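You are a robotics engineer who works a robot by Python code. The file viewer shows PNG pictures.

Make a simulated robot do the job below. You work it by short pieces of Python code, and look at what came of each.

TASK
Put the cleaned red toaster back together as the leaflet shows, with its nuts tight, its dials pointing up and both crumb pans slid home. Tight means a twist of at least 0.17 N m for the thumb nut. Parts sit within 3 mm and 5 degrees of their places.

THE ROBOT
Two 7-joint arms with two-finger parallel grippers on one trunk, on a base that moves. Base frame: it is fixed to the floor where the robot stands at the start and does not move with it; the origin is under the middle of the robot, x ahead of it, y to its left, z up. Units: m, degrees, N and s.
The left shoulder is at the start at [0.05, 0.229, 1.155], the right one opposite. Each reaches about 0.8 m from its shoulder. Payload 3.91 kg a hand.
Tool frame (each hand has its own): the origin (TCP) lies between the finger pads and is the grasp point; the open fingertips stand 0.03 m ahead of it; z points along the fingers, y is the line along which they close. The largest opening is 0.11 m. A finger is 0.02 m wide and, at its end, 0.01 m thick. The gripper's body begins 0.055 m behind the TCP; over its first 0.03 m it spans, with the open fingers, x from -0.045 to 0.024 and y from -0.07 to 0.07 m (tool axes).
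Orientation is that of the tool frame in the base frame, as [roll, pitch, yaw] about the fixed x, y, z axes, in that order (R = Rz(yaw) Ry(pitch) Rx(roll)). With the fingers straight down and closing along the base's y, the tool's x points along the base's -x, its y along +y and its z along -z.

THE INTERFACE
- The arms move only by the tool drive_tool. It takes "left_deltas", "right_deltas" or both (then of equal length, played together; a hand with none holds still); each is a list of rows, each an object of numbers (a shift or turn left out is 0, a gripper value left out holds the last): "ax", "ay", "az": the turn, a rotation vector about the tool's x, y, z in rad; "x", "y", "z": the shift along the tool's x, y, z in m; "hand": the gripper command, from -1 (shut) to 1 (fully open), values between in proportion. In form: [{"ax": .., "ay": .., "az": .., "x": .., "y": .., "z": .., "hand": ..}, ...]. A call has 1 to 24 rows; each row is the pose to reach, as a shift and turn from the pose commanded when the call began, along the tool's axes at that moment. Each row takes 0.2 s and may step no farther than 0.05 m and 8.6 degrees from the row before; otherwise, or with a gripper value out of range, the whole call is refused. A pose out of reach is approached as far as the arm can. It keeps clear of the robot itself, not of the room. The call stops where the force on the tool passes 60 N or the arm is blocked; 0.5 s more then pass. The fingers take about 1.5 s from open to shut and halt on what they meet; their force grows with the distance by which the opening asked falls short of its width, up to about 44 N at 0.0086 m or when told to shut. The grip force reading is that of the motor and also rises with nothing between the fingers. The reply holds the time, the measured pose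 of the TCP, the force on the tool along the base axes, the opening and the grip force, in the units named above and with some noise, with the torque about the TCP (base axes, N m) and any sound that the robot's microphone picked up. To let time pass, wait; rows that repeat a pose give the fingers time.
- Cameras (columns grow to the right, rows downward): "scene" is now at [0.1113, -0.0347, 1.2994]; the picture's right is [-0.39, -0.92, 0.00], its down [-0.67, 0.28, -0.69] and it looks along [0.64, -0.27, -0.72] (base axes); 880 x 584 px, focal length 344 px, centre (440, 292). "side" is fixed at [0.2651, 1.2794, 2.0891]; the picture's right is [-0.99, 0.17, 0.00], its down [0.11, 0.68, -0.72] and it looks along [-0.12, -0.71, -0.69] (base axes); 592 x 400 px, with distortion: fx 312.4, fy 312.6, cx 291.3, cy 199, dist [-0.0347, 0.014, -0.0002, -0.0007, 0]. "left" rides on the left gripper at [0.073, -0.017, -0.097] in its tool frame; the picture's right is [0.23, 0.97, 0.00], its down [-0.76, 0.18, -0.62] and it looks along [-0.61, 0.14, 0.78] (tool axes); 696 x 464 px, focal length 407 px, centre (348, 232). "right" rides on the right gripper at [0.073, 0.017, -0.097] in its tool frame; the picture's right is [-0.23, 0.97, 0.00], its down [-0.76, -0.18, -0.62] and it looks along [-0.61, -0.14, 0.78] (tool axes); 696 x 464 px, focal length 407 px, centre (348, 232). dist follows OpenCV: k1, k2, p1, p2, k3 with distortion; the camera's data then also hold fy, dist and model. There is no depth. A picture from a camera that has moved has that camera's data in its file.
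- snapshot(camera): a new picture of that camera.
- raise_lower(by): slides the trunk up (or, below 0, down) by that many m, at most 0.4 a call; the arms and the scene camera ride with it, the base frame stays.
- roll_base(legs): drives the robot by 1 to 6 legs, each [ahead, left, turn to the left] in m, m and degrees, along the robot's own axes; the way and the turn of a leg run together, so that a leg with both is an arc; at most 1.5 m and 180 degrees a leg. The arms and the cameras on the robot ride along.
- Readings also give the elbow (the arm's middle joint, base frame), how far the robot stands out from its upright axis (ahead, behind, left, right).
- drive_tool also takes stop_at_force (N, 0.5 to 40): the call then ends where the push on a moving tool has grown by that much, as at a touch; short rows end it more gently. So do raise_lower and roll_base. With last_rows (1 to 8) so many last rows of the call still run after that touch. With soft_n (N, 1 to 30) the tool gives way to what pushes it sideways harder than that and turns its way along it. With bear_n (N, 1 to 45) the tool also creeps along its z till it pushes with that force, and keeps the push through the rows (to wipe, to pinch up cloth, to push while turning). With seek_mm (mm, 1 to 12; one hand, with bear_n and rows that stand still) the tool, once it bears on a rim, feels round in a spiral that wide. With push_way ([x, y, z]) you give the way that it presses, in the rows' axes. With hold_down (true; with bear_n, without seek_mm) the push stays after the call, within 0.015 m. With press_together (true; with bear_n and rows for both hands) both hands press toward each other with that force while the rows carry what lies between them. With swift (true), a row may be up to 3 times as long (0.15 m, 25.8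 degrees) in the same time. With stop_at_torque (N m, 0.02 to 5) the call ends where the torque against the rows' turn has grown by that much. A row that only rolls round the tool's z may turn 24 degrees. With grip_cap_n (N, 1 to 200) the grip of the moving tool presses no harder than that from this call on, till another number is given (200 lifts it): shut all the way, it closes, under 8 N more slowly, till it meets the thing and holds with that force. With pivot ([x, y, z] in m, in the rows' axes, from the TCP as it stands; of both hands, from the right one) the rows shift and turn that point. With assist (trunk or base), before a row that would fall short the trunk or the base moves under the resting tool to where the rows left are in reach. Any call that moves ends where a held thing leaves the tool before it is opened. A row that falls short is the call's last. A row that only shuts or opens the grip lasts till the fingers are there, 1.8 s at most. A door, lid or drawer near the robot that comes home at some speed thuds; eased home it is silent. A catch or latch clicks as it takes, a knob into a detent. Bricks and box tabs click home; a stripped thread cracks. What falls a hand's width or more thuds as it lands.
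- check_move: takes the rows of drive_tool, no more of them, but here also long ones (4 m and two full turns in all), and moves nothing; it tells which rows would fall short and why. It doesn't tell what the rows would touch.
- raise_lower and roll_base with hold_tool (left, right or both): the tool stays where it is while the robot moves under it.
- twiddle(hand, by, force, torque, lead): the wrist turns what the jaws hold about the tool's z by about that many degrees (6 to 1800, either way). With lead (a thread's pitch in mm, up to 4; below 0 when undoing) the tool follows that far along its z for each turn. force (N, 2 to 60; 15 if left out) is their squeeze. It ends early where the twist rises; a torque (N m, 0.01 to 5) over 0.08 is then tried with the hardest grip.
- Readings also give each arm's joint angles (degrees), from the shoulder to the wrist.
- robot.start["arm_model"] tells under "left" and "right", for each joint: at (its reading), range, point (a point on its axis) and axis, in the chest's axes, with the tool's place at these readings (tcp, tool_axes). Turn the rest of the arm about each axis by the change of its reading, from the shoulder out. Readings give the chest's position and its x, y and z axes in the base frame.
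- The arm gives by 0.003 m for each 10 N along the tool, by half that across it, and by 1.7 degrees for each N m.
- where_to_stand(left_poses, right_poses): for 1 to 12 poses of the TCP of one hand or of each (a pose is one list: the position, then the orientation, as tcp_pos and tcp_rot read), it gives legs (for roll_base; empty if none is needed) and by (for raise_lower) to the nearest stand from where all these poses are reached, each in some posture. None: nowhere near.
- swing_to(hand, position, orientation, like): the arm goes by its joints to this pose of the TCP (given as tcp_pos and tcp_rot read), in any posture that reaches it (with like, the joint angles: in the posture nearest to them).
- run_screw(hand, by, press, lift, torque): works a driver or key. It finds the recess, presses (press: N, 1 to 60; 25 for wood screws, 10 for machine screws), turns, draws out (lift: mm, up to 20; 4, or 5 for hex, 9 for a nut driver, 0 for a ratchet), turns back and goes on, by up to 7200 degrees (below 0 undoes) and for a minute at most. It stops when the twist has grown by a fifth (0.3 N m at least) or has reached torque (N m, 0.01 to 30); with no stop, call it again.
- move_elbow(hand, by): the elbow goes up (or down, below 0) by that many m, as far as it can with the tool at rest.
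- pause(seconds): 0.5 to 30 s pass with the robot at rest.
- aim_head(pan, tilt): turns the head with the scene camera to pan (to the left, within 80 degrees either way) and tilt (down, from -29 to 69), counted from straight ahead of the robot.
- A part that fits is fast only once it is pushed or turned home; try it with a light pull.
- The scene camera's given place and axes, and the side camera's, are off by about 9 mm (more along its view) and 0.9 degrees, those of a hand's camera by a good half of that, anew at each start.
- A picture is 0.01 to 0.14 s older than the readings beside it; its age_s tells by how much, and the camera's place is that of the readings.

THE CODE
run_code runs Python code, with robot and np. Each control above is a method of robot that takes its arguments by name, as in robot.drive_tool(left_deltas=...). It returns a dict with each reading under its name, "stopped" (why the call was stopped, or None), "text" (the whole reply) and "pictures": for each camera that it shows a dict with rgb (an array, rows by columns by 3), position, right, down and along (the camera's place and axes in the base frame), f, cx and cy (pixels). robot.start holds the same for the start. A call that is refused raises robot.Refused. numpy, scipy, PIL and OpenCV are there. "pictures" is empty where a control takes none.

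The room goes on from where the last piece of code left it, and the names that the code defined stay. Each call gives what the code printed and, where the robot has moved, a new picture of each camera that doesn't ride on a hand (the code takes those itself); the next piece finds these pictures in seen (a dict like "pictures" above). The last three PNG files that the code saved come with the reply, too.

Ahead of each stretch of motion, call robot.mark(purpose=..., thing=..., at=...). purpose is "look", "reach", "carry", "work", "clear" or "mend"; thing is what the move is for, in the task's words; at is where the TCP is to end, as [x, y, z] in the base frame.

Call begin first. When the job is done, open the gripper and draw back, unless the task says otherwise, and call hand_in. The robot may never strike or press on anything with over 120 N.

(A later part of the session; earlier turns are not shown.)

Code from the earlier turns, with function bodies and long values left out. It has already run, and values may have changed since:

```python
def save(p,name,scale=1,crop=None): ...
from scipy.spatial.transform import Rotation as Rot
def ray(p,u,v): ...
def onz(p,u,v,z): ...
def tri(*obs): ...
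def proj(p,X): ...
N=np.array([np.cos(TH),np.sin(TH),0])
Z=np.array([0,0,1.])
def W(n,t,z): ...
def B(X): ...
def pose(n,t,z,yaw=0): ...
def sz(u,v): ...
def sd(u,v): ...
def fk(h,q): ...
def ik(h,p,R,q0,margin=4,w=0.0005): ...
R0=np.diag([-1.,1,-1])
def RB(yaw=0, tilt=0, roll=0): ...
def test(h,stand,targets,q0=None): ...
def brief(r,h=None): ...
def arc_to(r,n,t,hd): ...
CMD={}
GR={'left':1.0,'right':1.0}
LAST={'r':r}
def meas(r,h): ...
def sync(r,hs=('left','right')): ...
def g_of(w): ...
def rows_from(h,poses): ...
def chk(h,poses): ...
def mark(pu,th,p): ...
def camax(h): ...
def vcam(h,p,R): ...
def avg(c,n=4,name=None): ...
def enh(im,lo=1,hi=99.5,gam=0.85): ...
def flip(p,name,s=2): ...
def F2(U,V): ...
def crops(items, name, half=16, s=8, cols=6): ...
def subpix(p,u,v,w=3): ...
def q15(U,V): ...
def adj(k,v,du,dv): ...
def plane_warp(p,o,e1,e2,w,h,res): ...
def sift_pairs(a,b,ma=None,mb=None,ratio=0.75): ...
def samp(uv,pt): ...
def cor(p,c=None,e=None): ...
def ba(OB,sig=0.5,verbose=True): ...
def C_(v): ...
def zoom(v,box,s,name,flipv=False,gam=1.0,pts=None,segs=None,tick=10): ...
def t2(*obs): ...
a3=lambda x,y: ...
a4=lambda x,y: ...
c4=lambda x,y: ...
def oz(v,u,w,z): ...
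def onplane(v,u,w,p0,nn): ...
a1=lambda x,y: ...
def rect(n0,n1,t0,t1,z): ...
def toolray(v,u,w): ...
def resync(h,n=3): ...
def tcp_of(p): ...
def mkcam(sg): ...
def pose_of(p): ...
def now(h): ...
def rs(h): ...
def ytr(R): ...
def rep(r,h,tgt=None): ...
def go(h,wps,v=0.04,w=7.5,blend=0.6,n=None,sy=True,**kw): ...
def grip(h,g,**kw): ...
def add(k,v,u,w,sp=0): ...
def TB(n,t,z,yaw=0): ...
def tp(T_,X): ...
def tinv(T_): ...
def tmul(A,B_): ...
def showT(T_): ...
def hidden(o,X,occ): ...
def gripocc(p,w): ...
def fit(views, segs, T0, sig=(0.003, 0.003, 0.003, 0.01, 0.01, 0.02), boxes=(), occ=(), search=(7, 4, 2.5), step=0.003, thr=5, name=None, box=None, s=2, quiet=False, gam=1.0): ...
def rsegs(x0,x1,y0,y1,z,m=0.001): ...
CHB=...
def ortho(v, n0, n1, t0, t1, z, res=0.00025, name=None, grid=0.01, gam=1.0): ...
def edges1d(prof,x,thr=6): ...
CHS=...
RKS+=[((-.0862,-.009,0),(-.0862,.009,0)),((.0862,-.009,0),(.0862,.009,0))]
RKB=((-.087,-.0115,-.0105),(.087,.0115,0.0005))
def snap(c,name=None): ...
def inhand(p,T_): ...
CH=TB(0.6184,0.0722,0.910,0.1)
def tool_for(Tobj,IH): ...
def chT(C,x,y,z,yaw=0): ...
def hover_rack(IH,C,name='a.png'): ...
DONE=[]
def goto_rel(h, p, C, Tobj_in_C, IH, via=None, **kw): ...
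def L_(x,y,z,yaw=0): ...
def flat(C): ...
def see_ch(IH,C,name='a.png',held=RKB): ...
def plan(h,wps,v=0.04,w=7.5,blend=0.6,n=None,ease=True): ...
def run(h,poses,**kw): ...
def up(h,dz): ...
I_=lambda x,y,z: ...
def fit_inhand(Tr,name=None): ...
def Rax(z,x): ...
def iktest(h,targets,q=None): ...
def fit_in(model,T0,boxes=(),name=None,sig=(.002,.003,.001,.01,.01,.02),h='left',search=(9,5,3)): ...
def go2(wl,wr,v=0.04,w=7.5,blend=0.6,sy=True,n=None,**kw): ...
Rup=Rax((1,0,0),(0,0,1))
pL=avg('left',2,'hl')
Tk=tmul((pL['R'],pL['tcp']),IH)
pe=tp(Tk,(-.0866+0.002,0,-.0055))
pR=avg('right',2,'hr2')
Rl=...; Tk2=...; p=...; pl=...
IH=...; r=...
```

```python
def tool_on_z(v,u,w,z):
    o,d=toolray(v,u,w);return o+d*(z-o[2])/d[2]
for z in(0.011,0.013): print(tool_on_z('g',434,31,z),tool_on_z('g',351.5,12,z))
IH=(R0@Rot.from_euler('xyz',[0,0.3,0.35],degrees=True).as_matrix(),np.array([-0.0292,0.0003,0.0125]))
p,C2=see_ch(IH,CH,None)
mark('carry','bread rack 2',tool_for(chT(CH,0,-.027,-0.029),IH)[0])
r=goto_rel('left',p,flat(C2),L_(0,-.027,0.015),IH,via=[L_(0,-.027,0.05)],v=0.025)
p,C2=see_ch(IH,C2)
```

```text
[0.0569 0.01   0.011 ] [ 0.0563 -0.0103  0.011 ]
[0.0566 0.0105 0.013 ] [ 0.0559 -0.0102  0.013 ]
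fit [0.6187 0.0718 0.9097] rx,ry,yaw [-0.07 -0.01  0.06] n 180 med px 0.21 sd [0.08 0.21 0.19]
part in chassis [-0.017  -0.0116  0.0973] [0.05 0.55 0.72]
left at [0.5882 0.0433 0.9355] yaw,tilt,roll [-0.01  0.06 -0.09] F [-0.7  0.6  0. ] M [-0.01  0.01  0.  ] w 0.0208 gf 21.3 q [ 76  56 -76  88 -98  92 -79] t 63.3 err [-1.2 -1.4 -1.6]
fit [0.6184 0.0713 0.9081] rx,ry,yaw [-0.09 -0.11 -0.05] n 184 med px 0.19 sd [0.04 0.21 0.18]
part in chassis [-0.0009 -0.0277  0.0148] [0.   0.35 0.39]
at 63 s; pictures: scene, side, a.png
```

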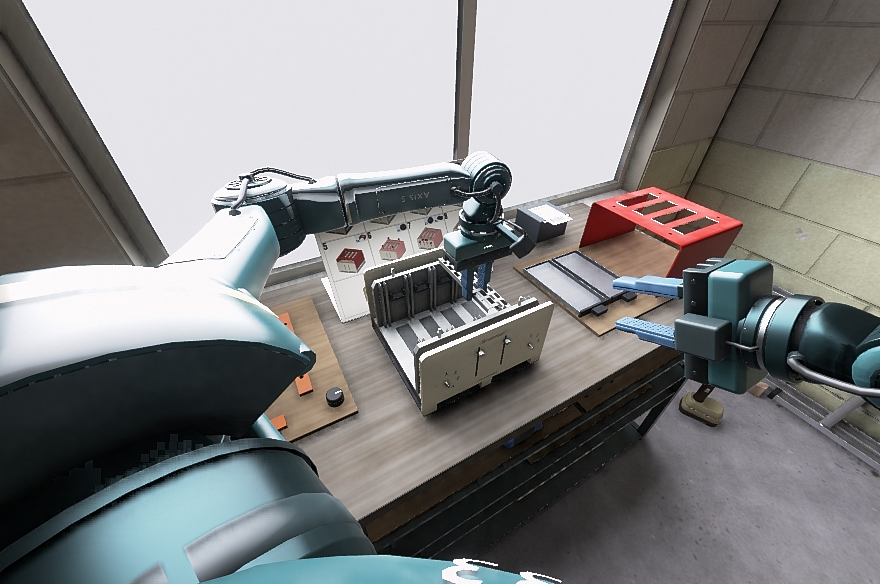

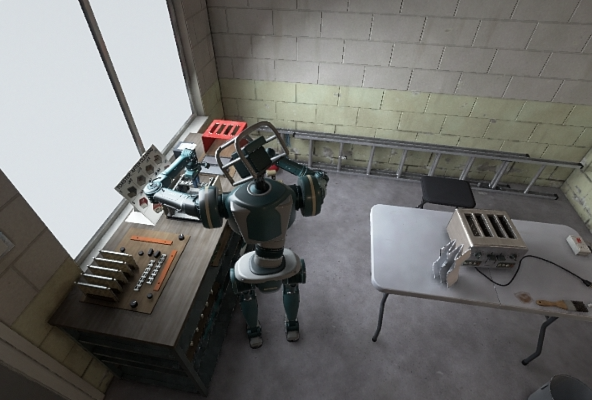

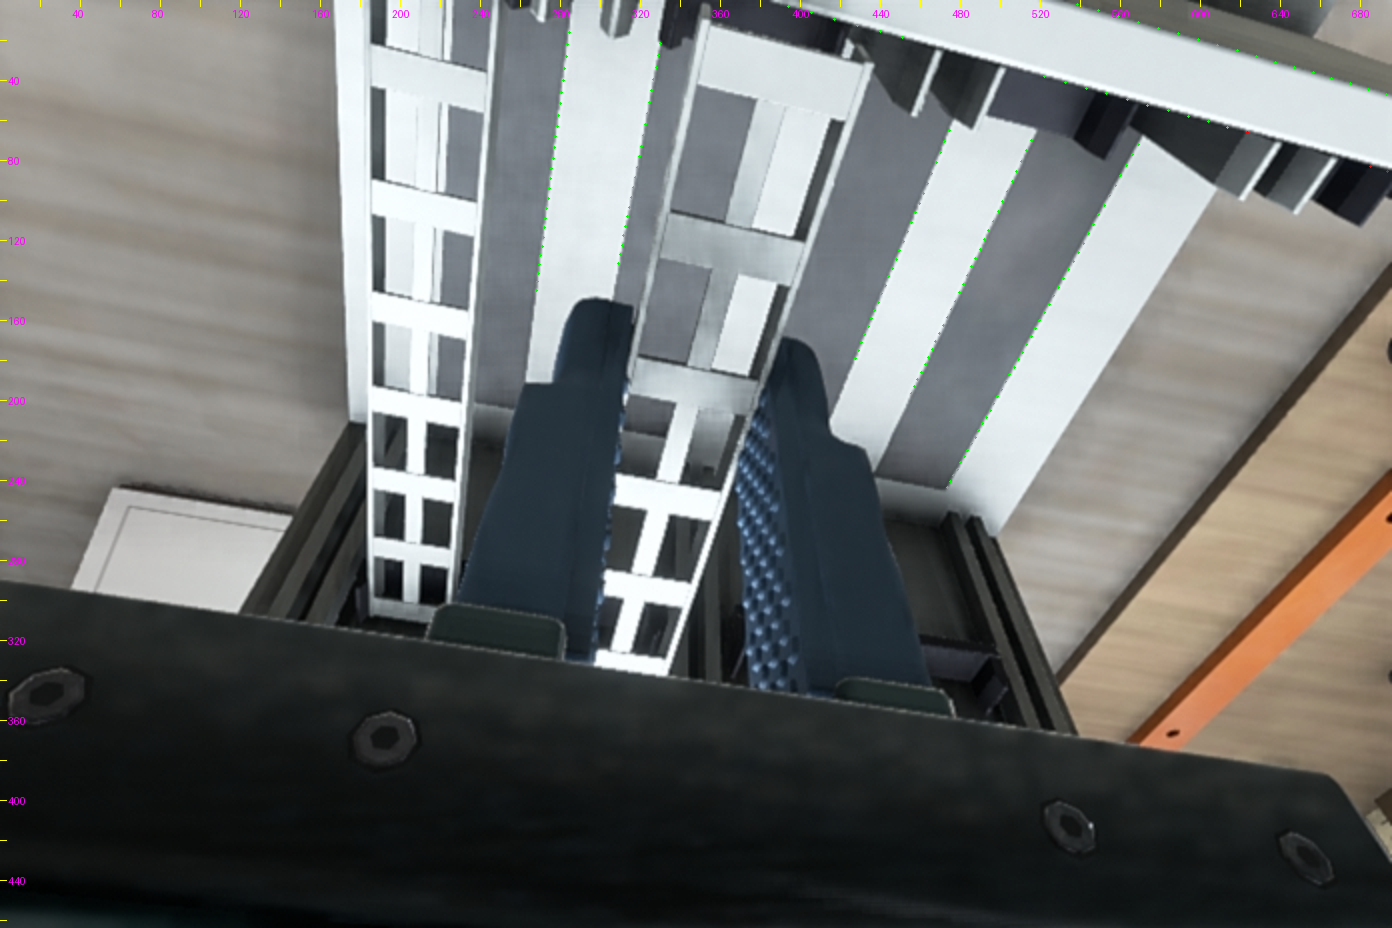

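```python
IH=(IH[0],np.array([-0.0298,0.0003,0.0125]))
r=goto_rel('left',p,flat(C2),L_(0,-.027,-0.032),IH,via=[L_(0,-.027,0.008)],v=0.005,blend=0.2,stop_at_force=3)
p,C2=see_ch(IH,C2)
TD=fit(['l4'],RKS,TB(0.634,0.5335,0.779,90),step=0.002,search=(5,3),sig=(.003,.003,.001,.003,.003,.02))
TC=fit(['m1'],RKS,TB(0.675,0.578,0.779,90),step=0.002,search=(5,3),sig=(.003,.003,.001,.003,.003,.02))
q=iktest('left',[(W(0.6,0.2,1.0),RB(30)),(W(0.634,0.5075,0.83),RB(90)),(W(0.634,0.5075,0.80),RB(90)),(W(0.64,0.3,1.0),RB(140)),(W(0.644,0.1,0.9),RB(180)),(W(0.66,0.35,1.0),RB(225)),(W(0.675,0.52,0.80),RB(270))])
```

```text
left at [0.5879 0.0449 0.8942] yaw,tilt,roll [-0.12  0.5   0.04] F [ 0.1 -2.8  0.9] M [-0.12  0.03  0.18] w 0.0208 gf 21.6 q [  72   56  -77   87 -100   87  -79] t 66.0 err [-0.6  0.7  5.7]
  > stopped in row 10 (left hand): the force on the tool changed by as much as was asked; the commanded pose now lies on the row's line, as far along as the tool got
fit [0.618  0.0718 0.9091] rx,ry,yaw [-0.1  -0.2  -0.09] n 156 med px 0.19 sd [0.05 0.19 0.17]
part in chassis [-0.0002 -0.0266 -0.0272] [0.13 0.   0.32]
fit [0.6336 0.534  0.7791] rx,ry,yaw [-0.01 -0.01 90.09] n 34 med px 0.28 sd [1.08 1.15 0.93]
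fit [0.6749 0.5772 0.7794] rx,ry,yaw [-0.   -0.   90.18] n 92 med px 0.4 sd [0.57 0.19 0.75]
err 0.0000 [ 78.  86. -71. 116. -88.  97. -49.] elbow [0.64 0.5  1.15]
err 0.0000 [  79.  135. -116.  120. -101.   56.  -33.] elbow [0.48 0.7  1.19]
err 0.0000 [  81.  132. -123.  117. -104.   52.  -32.] elbow [0.49 0.7  1.18]
err 0.0000 [ 97. 106. -89. 120. -88.  98.  45.] elbow [0.6  0.59 1.15]
err 0.0000 [ 84.  67. -94.  89. -92.  80.  93.] elbow [0.64 0.4  1.14]
err 0.0000 [ 88. 115. -82. 120. -86.  95. 121.] elbow [0.57 0.63 1.16]
err 0.0000 [  86.  131. -122.  108.  -99.   56.  139.] elbow [0.5  0.7  1.16]
at 66 s; pictures: scene, side, a.png
```

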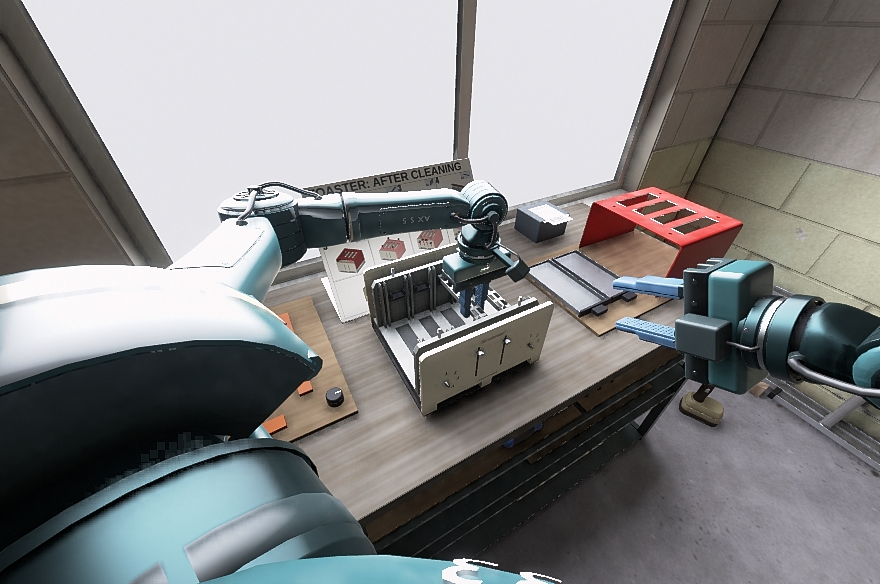

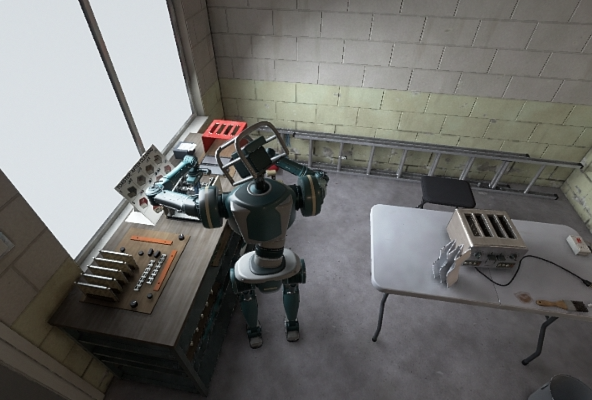

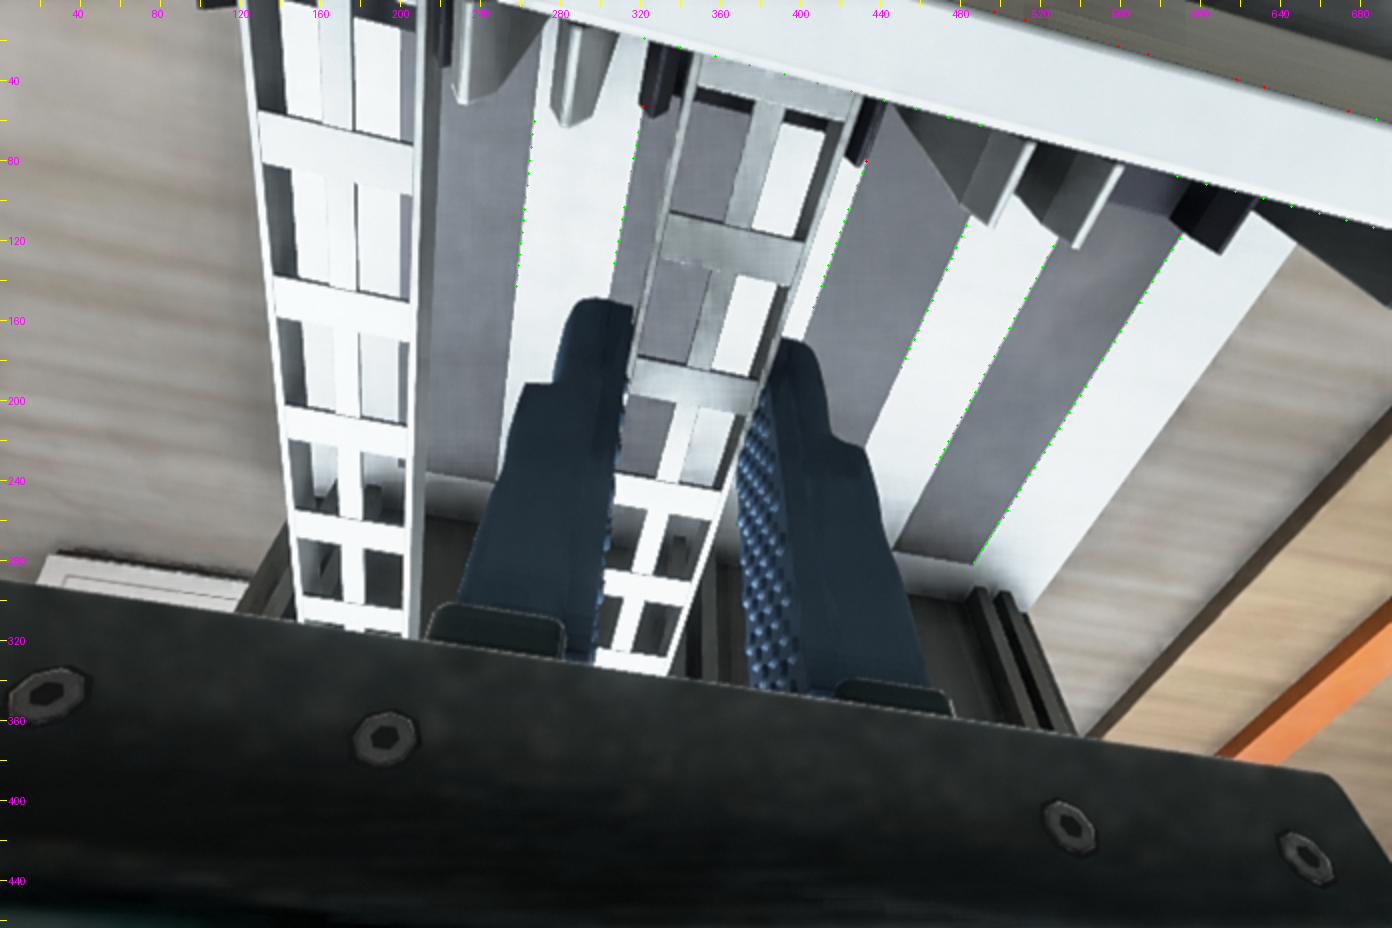

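```python
mark('clear','bread rack 2',up('left',0.09))
r=grip('left',g_of(0.031));DONE.append(-.027)
mark('reach','bread rack 3',W(0.6336,0.508,0.80))
r=go('left',[(up('left',0.09),RB())],blend=0.8)
p=avg('left',2,'h');C2=fit(p,CHS,CH,boxes=CHB,occ=[(chT(CH,0,y,-.029),*RKB) for y in DONE],sig=(.003,.003,.003,.002,.002,.01))
for y in DONE: print(tmul(tinv(C2),fit(p,RKS,chT(C2,0,y,-.0287),step=0.002,search=(4,3),sig=(.002,.002,.003,.02,.02,.02),name='b.png'))[1])
r=go('left',[(W(0.61,0.28,0.99),RB(50)),(W(0.6336,0.508,0.90),RB(90)),(W(0.6336,0.508,0.826),RB(90))],blend=0.8)
p=avg('left',2,'h');TD=fit(p,RKS,TD,step=0.002,search=(8,5,3),sig=(.003,.003,.001,.003,.003,.02),name='a.png')
```

```text
left at [0.5893 0.0464 0.8941] yaw,tilt,roll [-0.63  0.46  0.18] F [0.5 0.3 0. ] M [-0.    0.03  0.01] w 0.0311 gf 0.0 q [  72   56  -77   87 -100   87  -79] t 66.6 
left at [0.5873 0.0451 0.9854] yaw,tilt,roll [ 0.13 -0.18 -0.09] F [-0.1  0.6 -0.1] M [ 0.03 -0.01 -0.02] w 0.0311 gf 0.0 q [ 80  56 -73  88 -95  99 -78] t 68.1 err [-2.  -1.3  1.3]
fit [0.6173 0.0726 0.9099] rx,ry,yaw [-0.11 -0.    0.16] n 239 med px 0.17 sd [0.07 0.21 0.21]
fit [ 0.6169 -0.0084  0.881 ] rx,ry,yaw [-0.35 -0.18 -0.01] n 44 med px 0.22 sd [0.47 0.22 1.01]
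[-0.0006 -0.0809 -0.0291]
fit [0.6173 0.0456 0.8815] rx,ry,yaw [-0.13  0.18  0.38] n 148 med px 0.24 sd [0.35 0.08 0.78]
[-0.0001 -0.0269 -0.0285]
left at [0.6352 0.5098 0.8256] yaw,tilt,roll [90.09 -0.17 -0.02] F [0.5 1.2 0.3] M [-0.01 -0.01 -0.01] w 0.0311 gf 0.1 q [  78  135 -117  119 -101   55  -34] t 71.8 err [ 1.6  1.8 -0.4]
fit [0.6321 0.5338 0.7793] rx,ry,yaw [-0.    0.1  90.17] n 123 med px 0.25 sd [0.13 0.06 0.26]
at 72 s; pictures: scene, side, b.png, a.png
```

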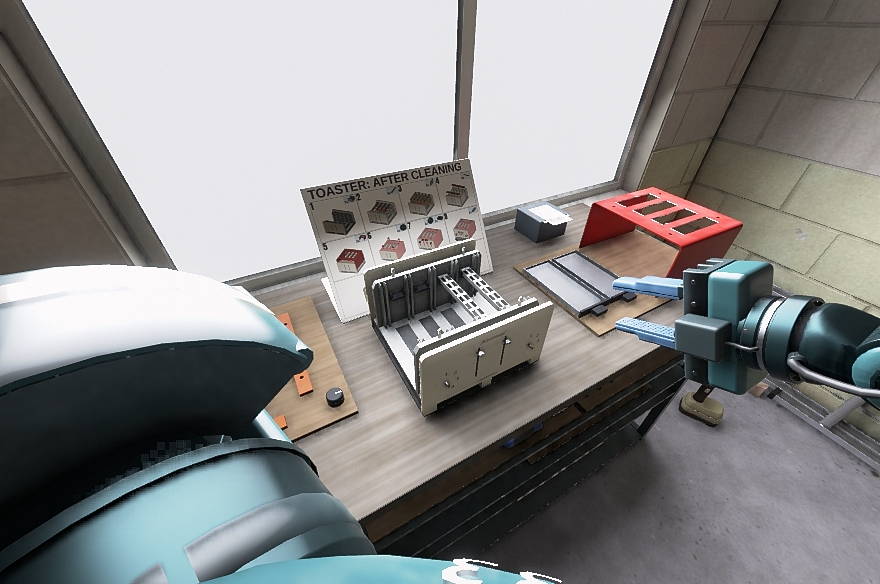

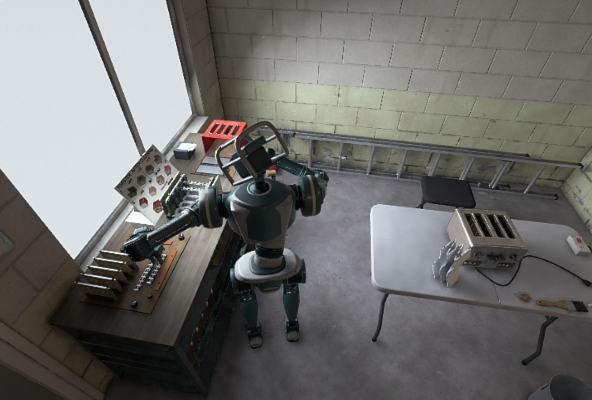

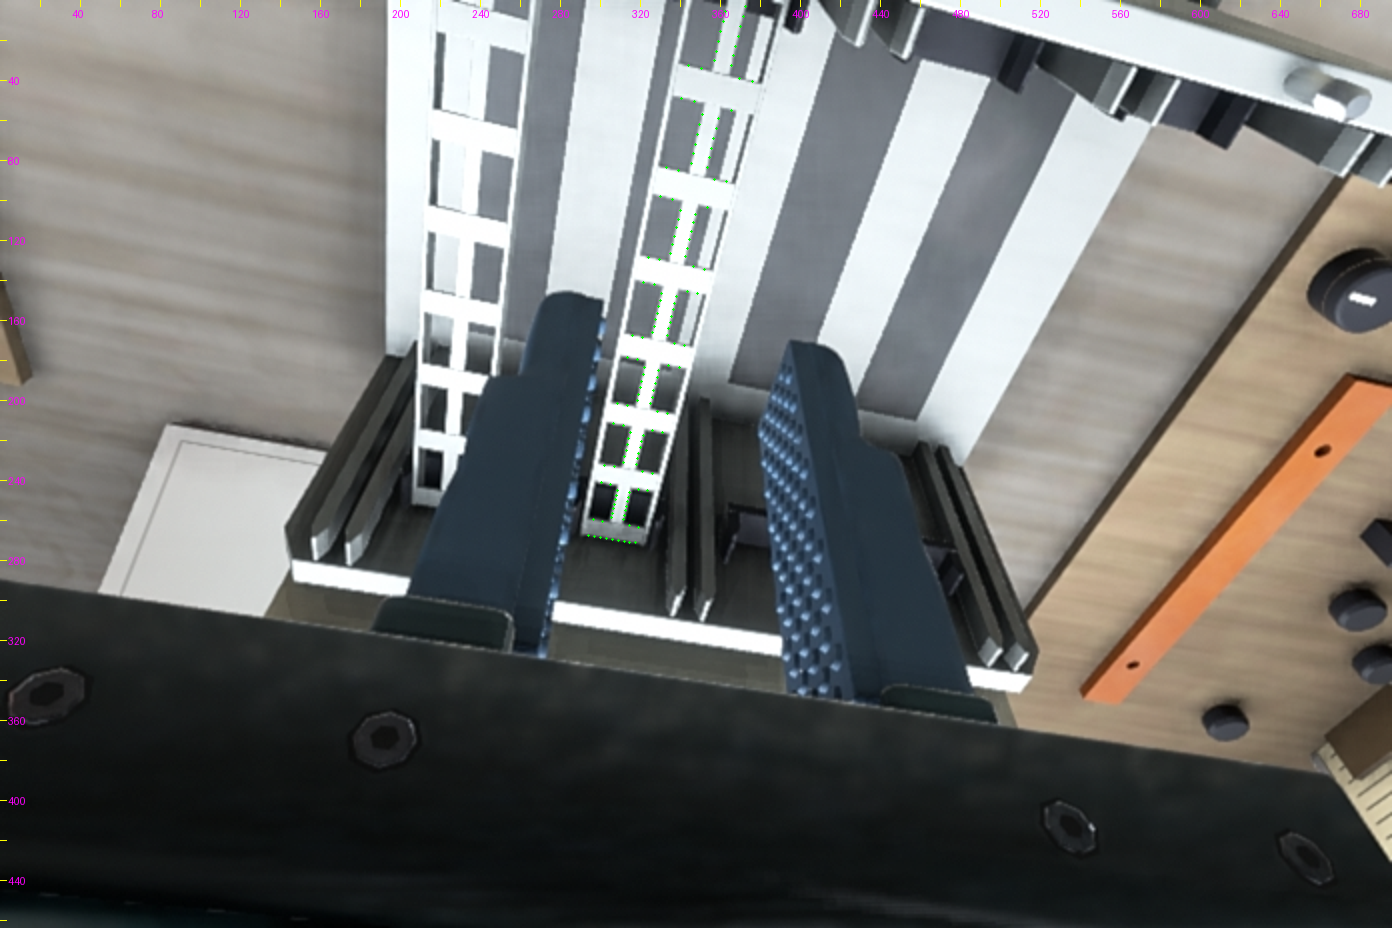

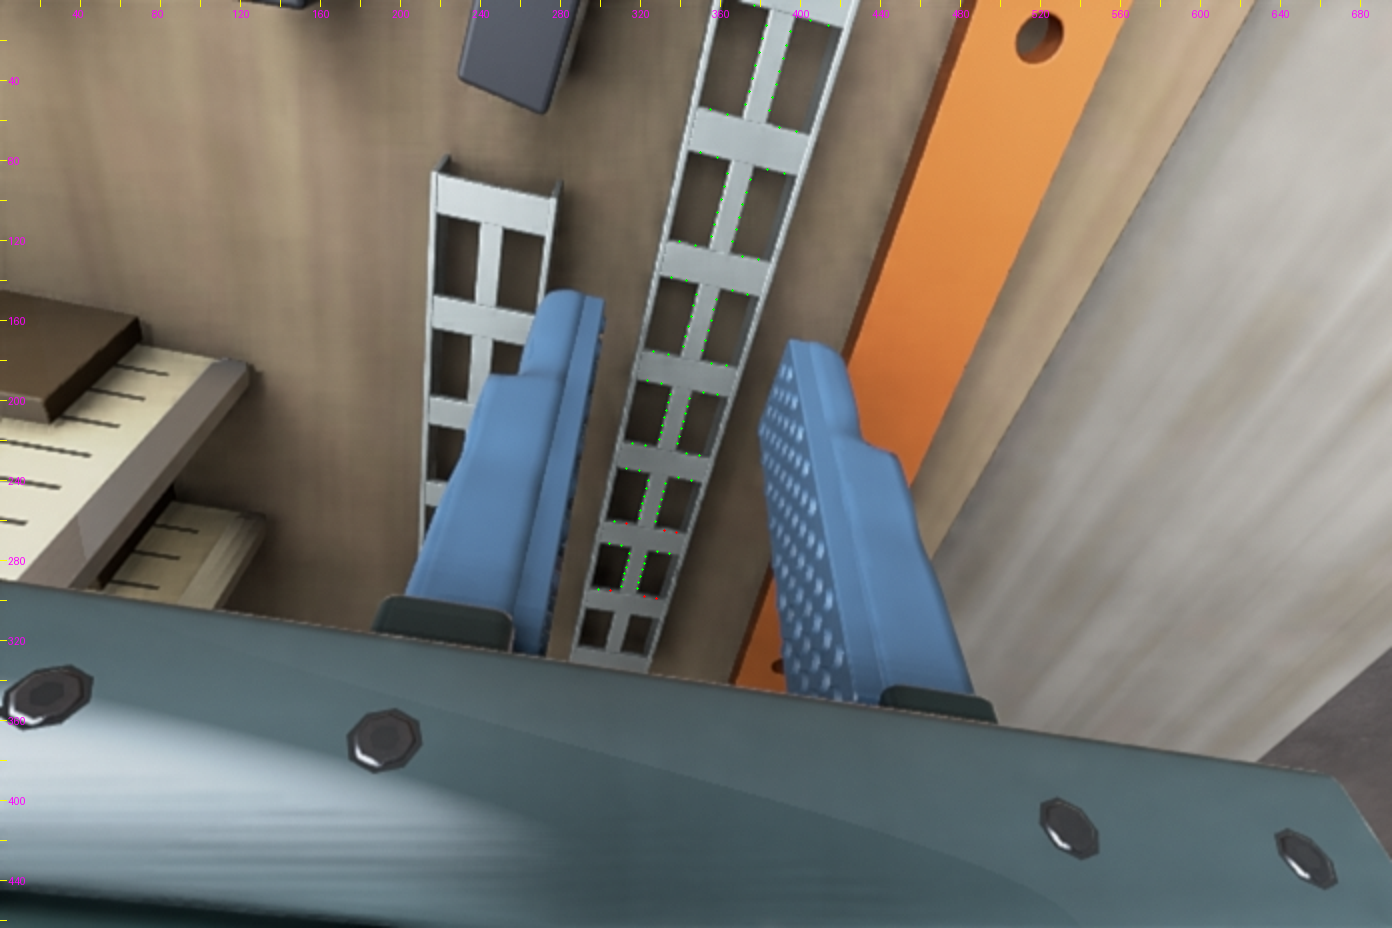

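```python
def rack_pick(p,Tr,xo):
    r=goto_rel('left',p,flat(Tr),L_(0,0,0),I_(xo,0,0.017),v=0.005,stop_at_force=3)
    r=grip('left',-1,grip_cap_n=21)
    assert 0.019<r['left_grip_width']<0.023
    return fit_in(RKS,Tr,name='b.png',sig=(.002,.003,.0008,.005,.005,.02))
IH=rack_pick(p,TD,-0.028)
ph,Rh=tool_for(chT(CH,0,.027,0.017,180),IH)
mark('carry','bread rack 3',tool_for(chT(CH,0,.027,-0.029,180),IH)[0])
r=go('left',[(up('left',0.06),None),(W(0.62,0.36,0.985),RB(125)),(ph+Z*0.04,Rh),(ph,Rh)],v=0.035,blend=0.8)
p,C2=see_ch(IH,CH)
```

```text
left at [0.6307 0.5051 0.7987] yaw,tilt,roll [90.09  0.32 -0.06] F [0.1 1.4 0.9] M [0.03 0.02 0.04] w 0.0311 gf 0.1 q [  79  132 -122  118 -105   52  -30] t 74.0 err [-1.5 -0.8  2.4]
  > stopped in row 6 (left hand): the force on the tool changed by as much as was asked; the commanded pose now lies on the row's line, as far along as the tool got
left at [0.6306 0.5052 0.7987] yaw,tilt,roll [90.09  0.33 -0.05] F [ 0.1 -0.3 -0.4] M [-0.    0.03  0.  ] w 0.0206 gf 21.6 q [  79  132 -122  118 -105   52  -30] t 75.2 
fit [0.6304 0.5345 0.779 ] rx,ry,yaw [ 0.01 -0.08 89.7 ] n 92 med px 0.16 sd [0.1  0.07 0.18]
in hand [-0.0292  0.0002  0.0199] [ 0.05  0.25 -0.39]
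left at [0.6474 0.0999 0.947 ] yaw,tilt,roll [-179.49    0.45    0.17] F [ 0.4 -0.4 -0.7] M [-0.04 -0.   -0.04] w 0.0206 gf 21.2 q [ 73  67 -71  90 -96  93  93] t 79.0 err [-0.2  0.3  0.3]
fit [0.6173 0.0714 0.9092] rx,ry,yaw [ 0.02 -0.03  0.12] n 174 med px 0.2 sd [0.04 0.22 0.14]
part in chassis [0.0009 0.028  0.0182] [  0.24  -0.23 179.99]
at 79 s; pictures: scene, side, b.png, a.png
```

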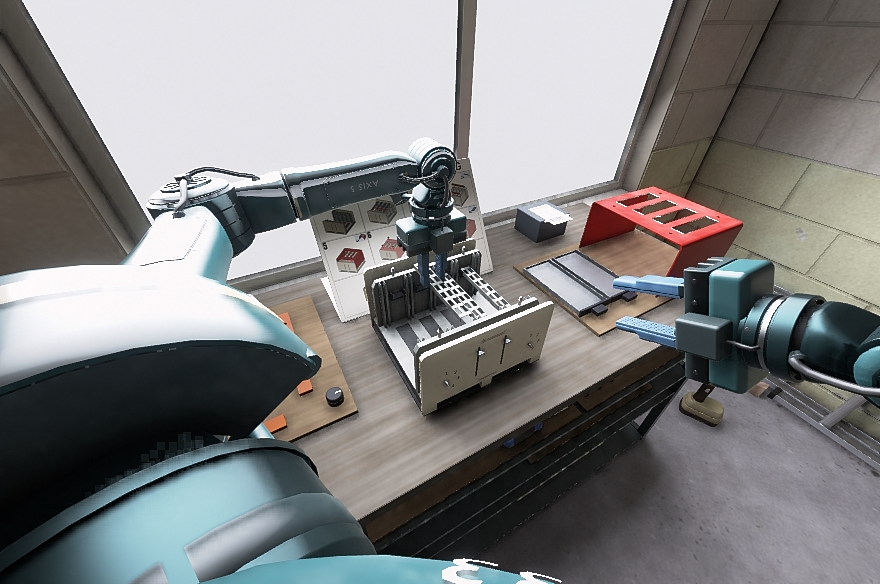

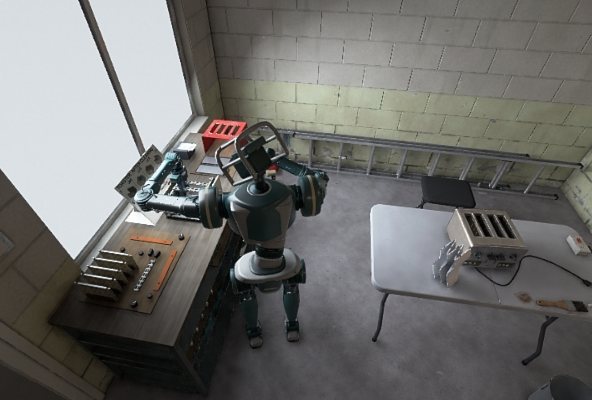

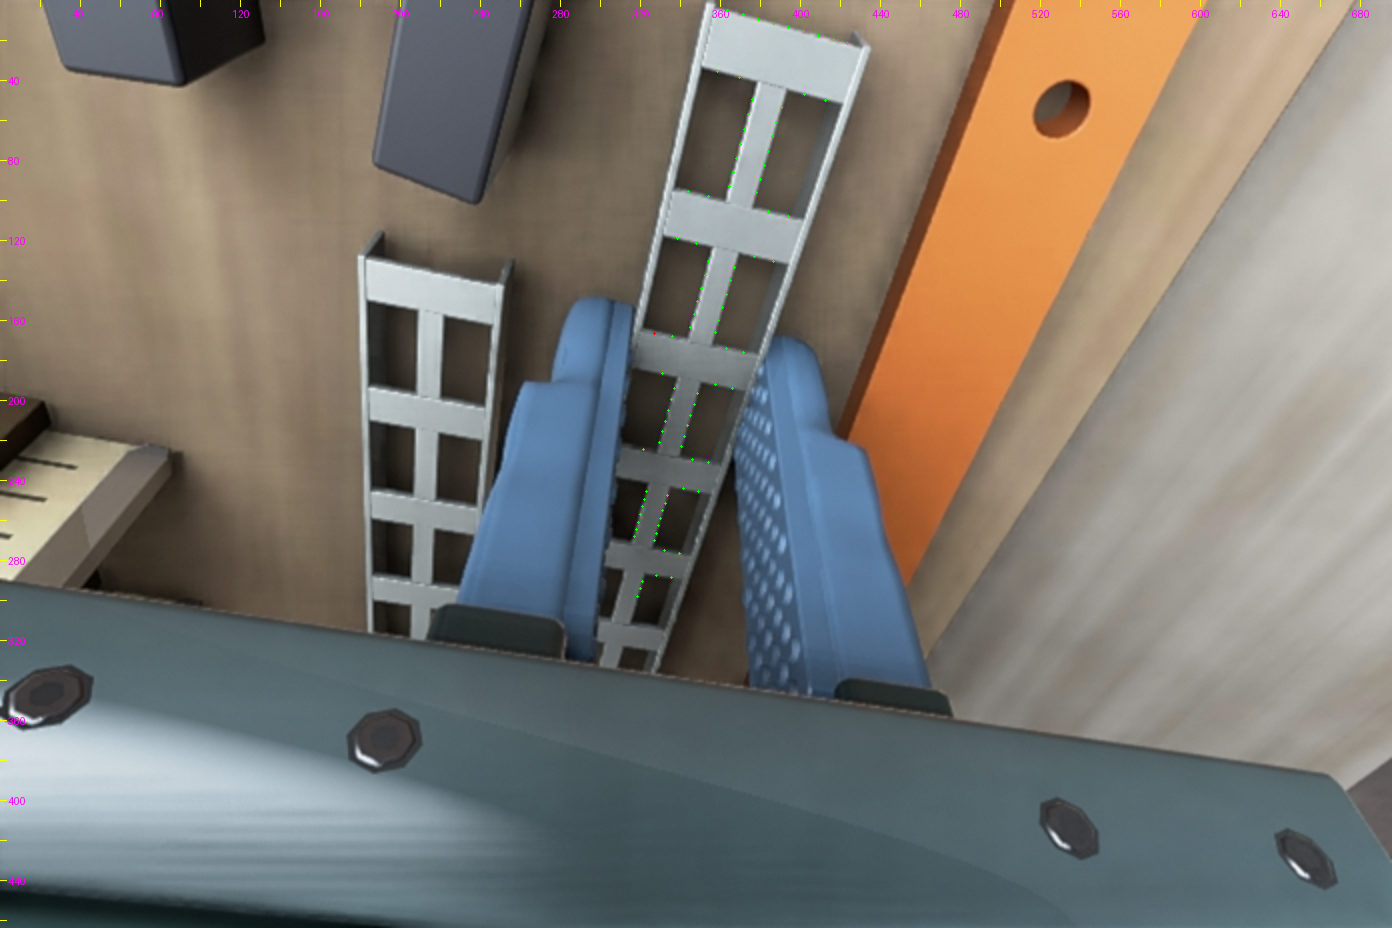

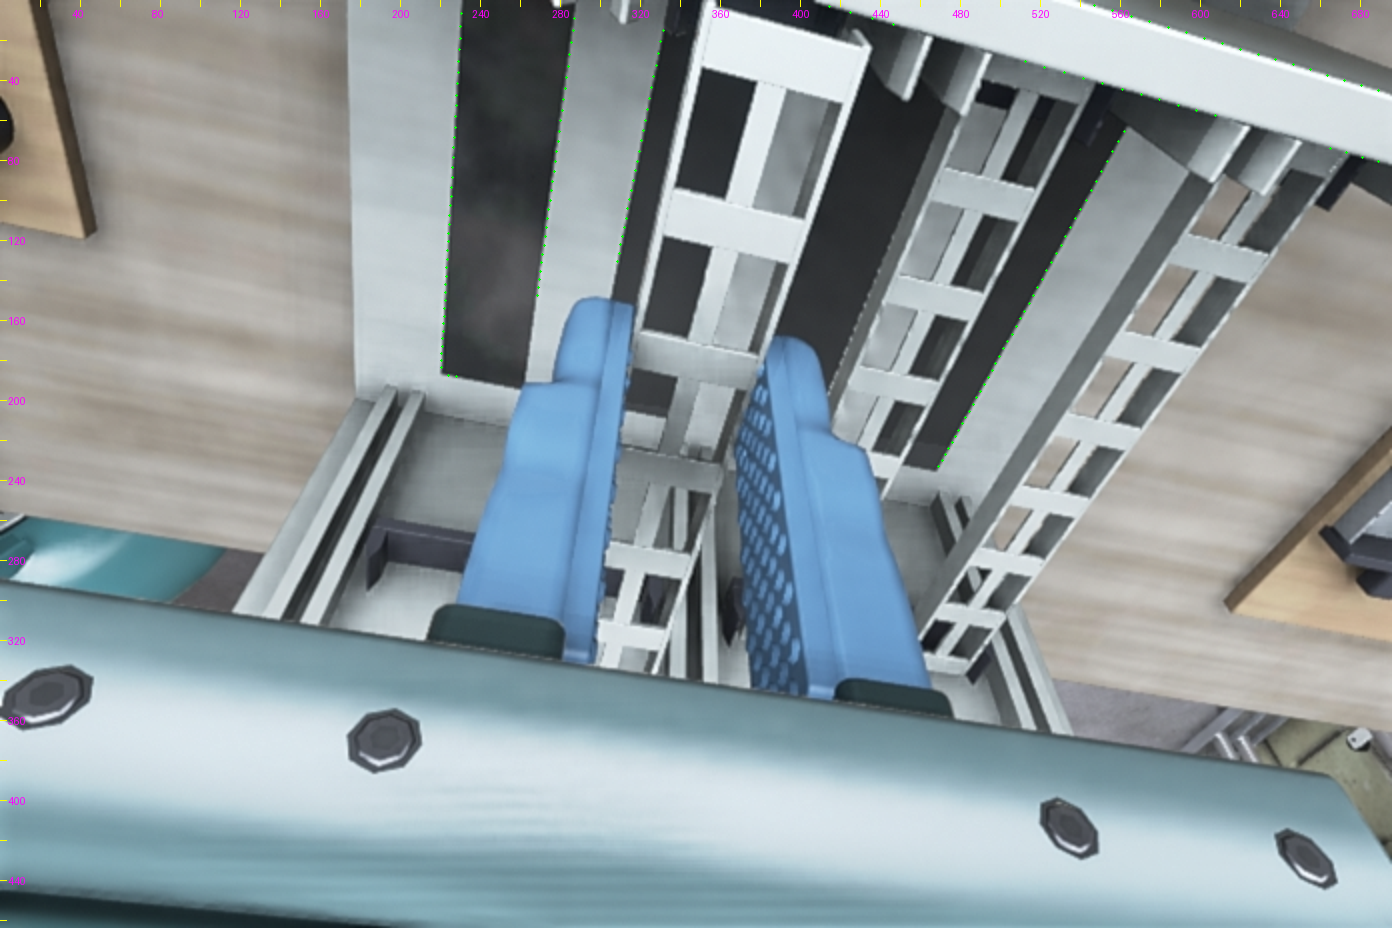

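```python
print('body corner',tool_on_z('g',668,388,-0.055),tool_on_z('g',0,290,-0.055))
print('b5 foot',oz('g',87,227,0.769),oz('g',70,223,0.769))
print('b5 foot m1',oz('m1',594,155,0.769),'far foot',oz('m1',496,298,0.769))
for z in(0.88,0.89,0.90): print('b5 post top',oz('m1',686,248,z))
def rack_seat(p,C2,y,yaw):
    r=goto_rel('left',p,flat(C2),L_(0,y,-0.032,yaw),IH,via=[L_(0,y,0.010,yaw)],v=0.005,blend=0.2,stop_at_force=3)
    return see_ch(IH,C2)
p,C2=rack_seat(p,C2,.027,180)
```

```text
body corner [ 0.0203  0.0582 -0.055 ] [ 0.0202 -0.0547 -0.055 ]
b5 foot [0.7229 0.5491 0.769 ] [0.729  0.5485 0.769 ]
b5 foot m1 [0.7261 0.5483 0.769 ] far foot [0.8965 0.5467 0.769 ]
b5 post top [0.7281 0.5508 0.88  ]
b5 post top [0.7223 0.5383 0.89  ]
b5 post top [0.7165 0.5257 0.9   ]
left at [0.6478 0.1003 0.9285] yaw,tilt,roll [-179.49    0.36   -0.22] F [-1.3  0.1  1. ] M [-0.02  0.    0.  ] w 0.0206 gf 21.1 q [ 71  67 -72  89 -97  91  92] t 80.8 err [ 1.3  1.5 31.5]
  > stopped in row 6 (left hand): the force on the tool changed by as much as was asked; the commanded pose now lies on the row's line, as far along as the tool got
fit [0.617  0.0716 0.9099] rx,ry,yaw [ 0.07 -0.02  0.12] n 214 med px 0.22 sd [0.03 0.18 0.11]
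part in chassis [ 0.0015  0.0283 -0.0012] [ -0.1   -0.13 179.99]
at 81 s; pictures: scene, side, a.png
```

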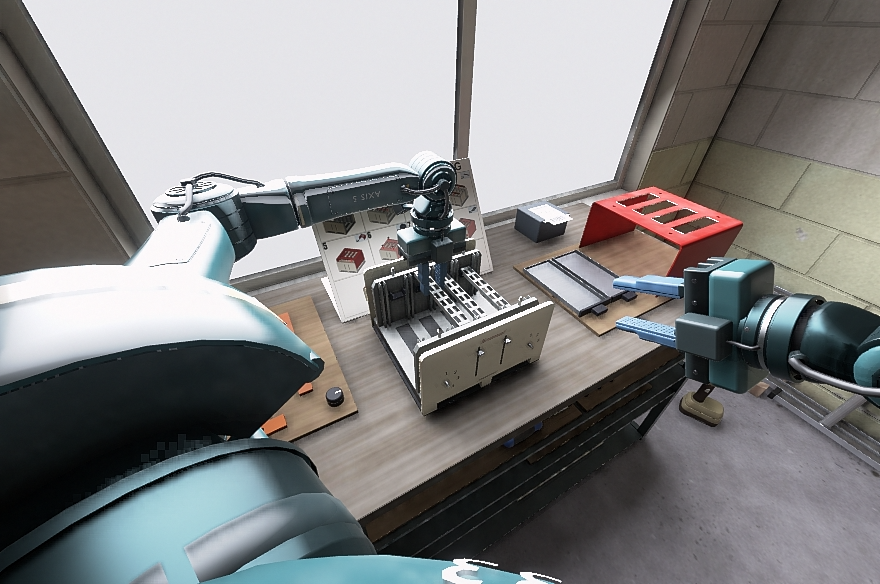

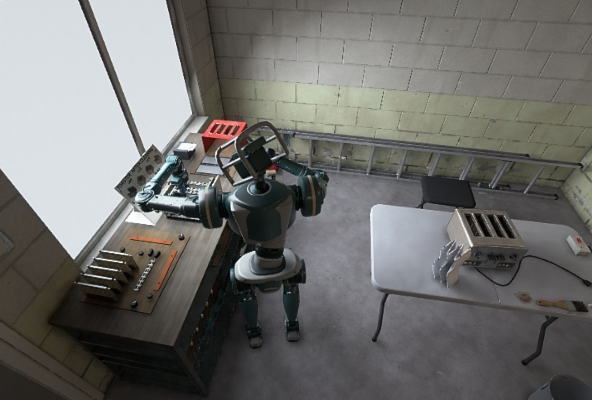

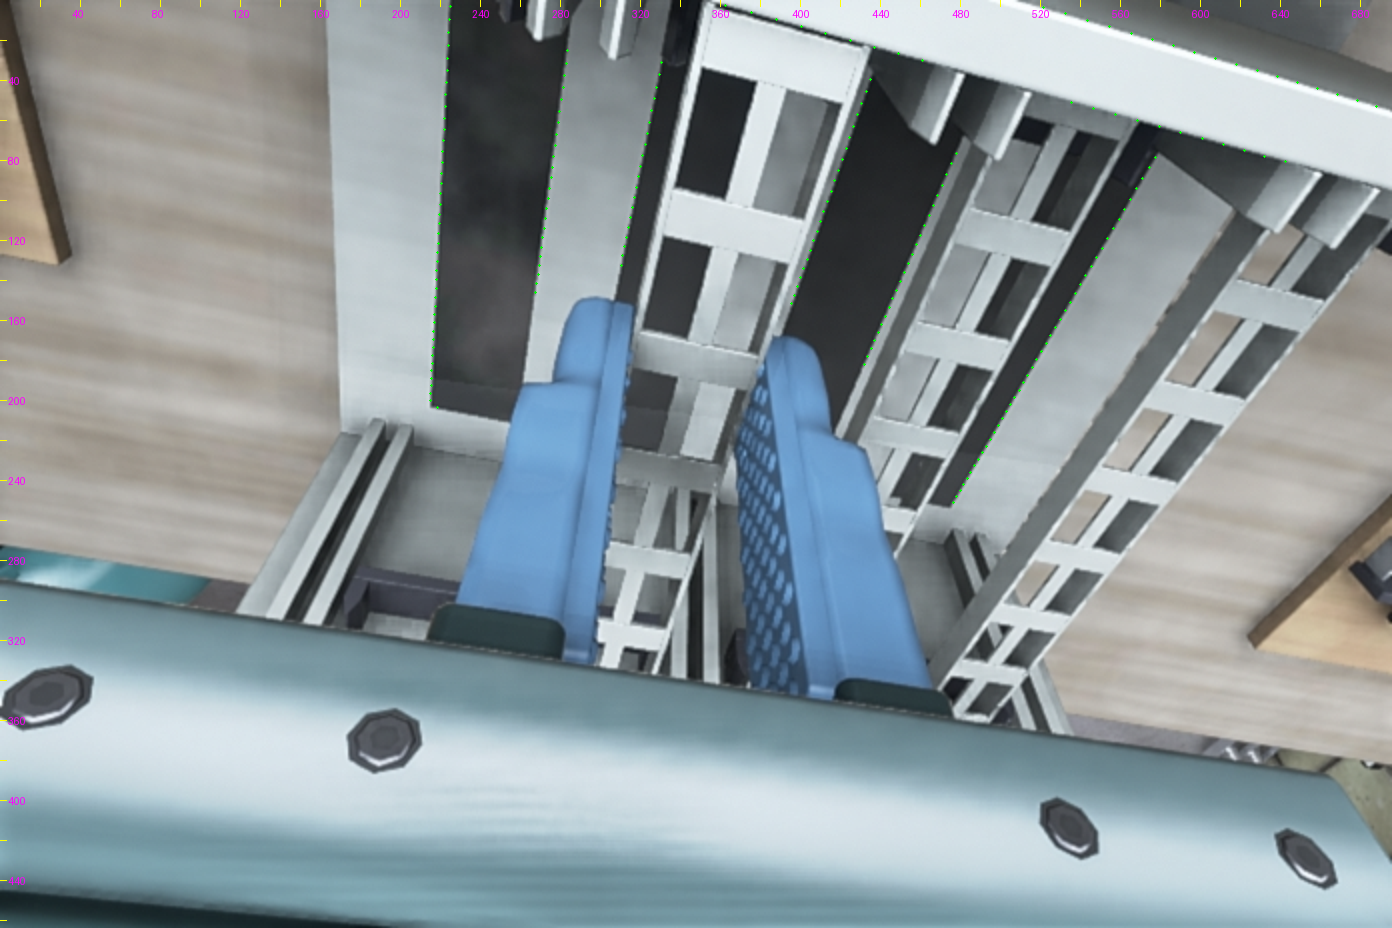

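```python
r=goto_rel('left',p,flat(C2),L_(0,.027,-0.032,180),IH,via=[L_(0,.027,-0.006,180)],v=0.005,blend=0.2,stop_at_force=4)
p,C2=see_ch(IH,C2)
```

```text
left at [0.6456 0.0999 0.9004] yaw,tilt,roll [-179.62   -0.01    0.01] F [-0.9 -0.3  1.3] M [0.02 0.1  0.  ] w 0.0206 gf 21.6 q [ 68  66 -72  89 -99  87  93] t 83.0 err [-0.6  0.8  2.7]
  > stopped in row 7 (left hand): the force on the tool changed by as much as was asked; the commanded pose now lies on the row's line, as far along as the tool got
fit [0.6163 0.0726 0.9097] rx,ry,yaw [ 0.11 -0.03  0.04] n 139 med px 0.3 sd [0.03 0.22 0.14]
part in chassis [ 0.0001  0.0268 -0.0292] [  0.17   0.23 179.94]
at 83 s; pictures: scene, side, a.png
```

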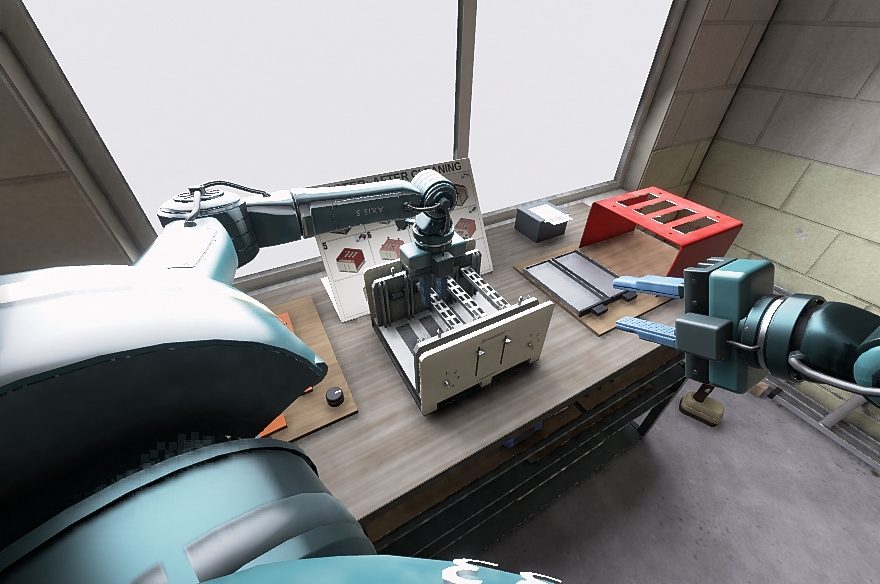

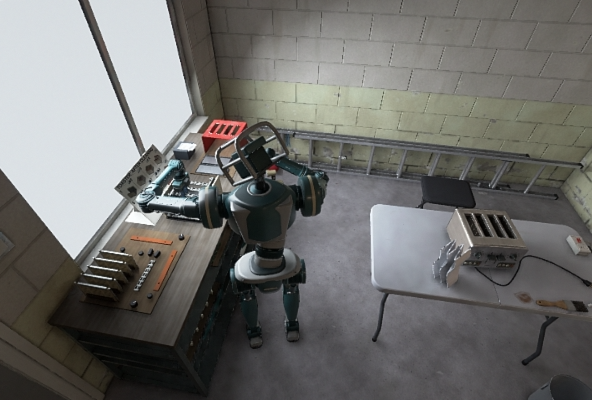

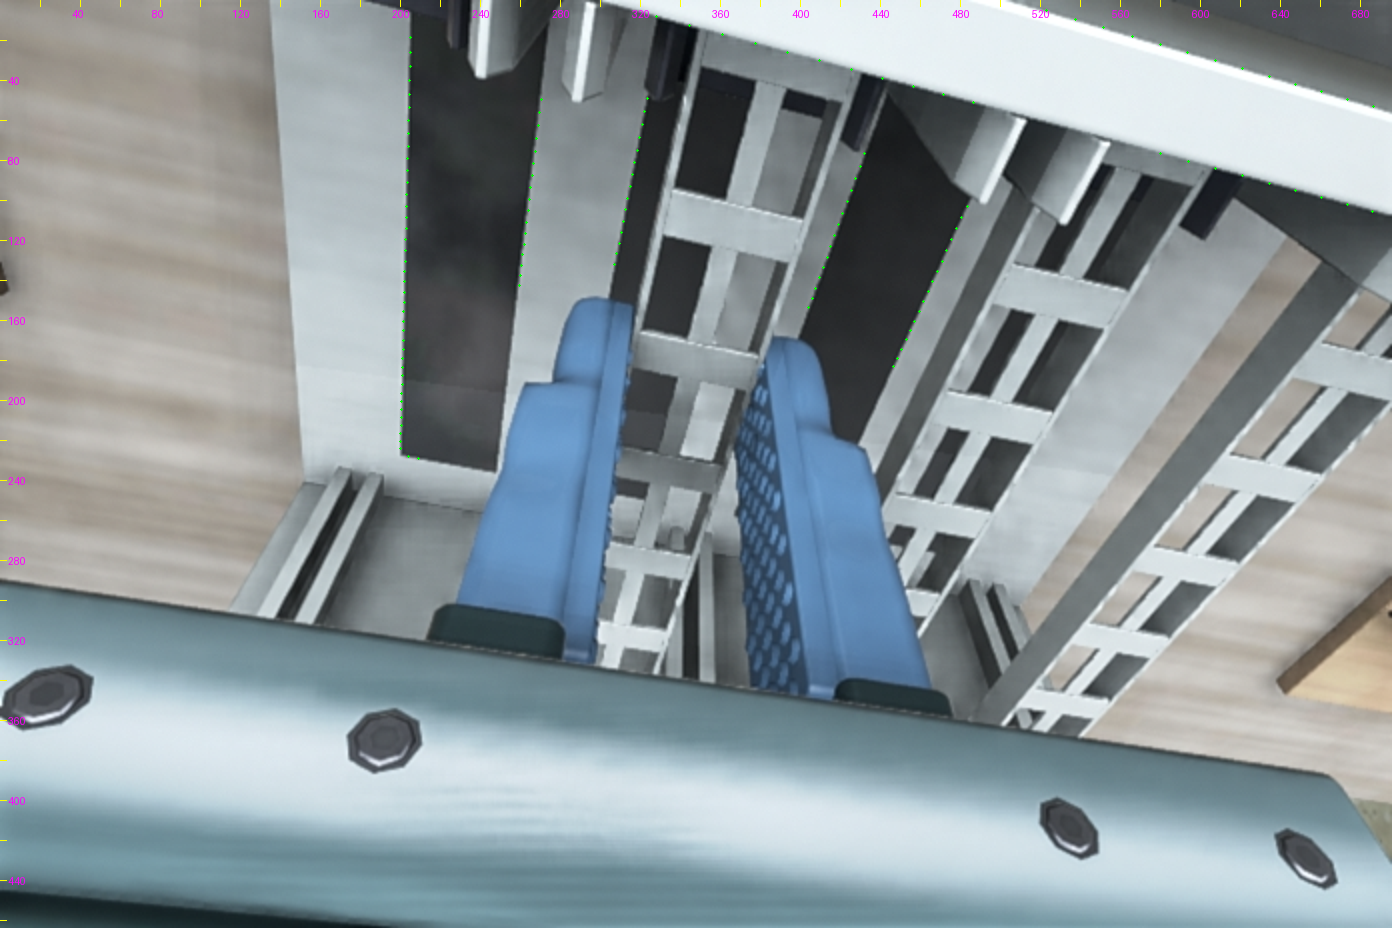

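```python
mark('clear','bread rack 3',up('left',0.09))
r=grip('left',g_of(0.031));DONE.append(.027)
mark('reach','bread rack 4',W(0.675,0.515,0.80))
r=go('left',[(up('left',0.085),RB(180)),(W(0.655,0.31,0.99),RB(230)),(W(0.674,0.514,0.90),RB(270)),(W(0.674,0.514,0.835),RB(270))],blend=0.8)
TC=TB(0.6745,0.5775,0.779,270)
p=avg('left',2,'h');TC=fit(p,RKS,TC,step=0.002,search=(8,5,3),sig=(.003,.003,.001,.003,.003,.02),name='a.png')
```

```text
left at [0.6463 0.0977 0.8994] yaw,tilt,roll [-179.59    0.11   -0.1 ] F [-0.1  0.2 -0.2] M [-0.01 -0.01 -0.02] w 0.031 gf 0.2 q [ 68  66 -72  88 -99  87  92] t 83.5 
left at [0.6747 0.5149 0.8348] yaw,tilt,roll [-89.87   0.5    0.2 ] F [ 0.4 -0.4  1.4] M [0.02 0.03 0.01] w 0.031 gf 0.0 q [  76  131 -113  112  -94   54  140] t 87.3 err [ 0.7  0.9 -0.2]
fit [0.6748 0.5776 0.7805] rx,ry,yaw [ -0.01  -0.04 -89.78] n 73 med px 0.21 sd [0.13 0.13 0.39]
at 87 s; pictures: scene, side, a.png
```

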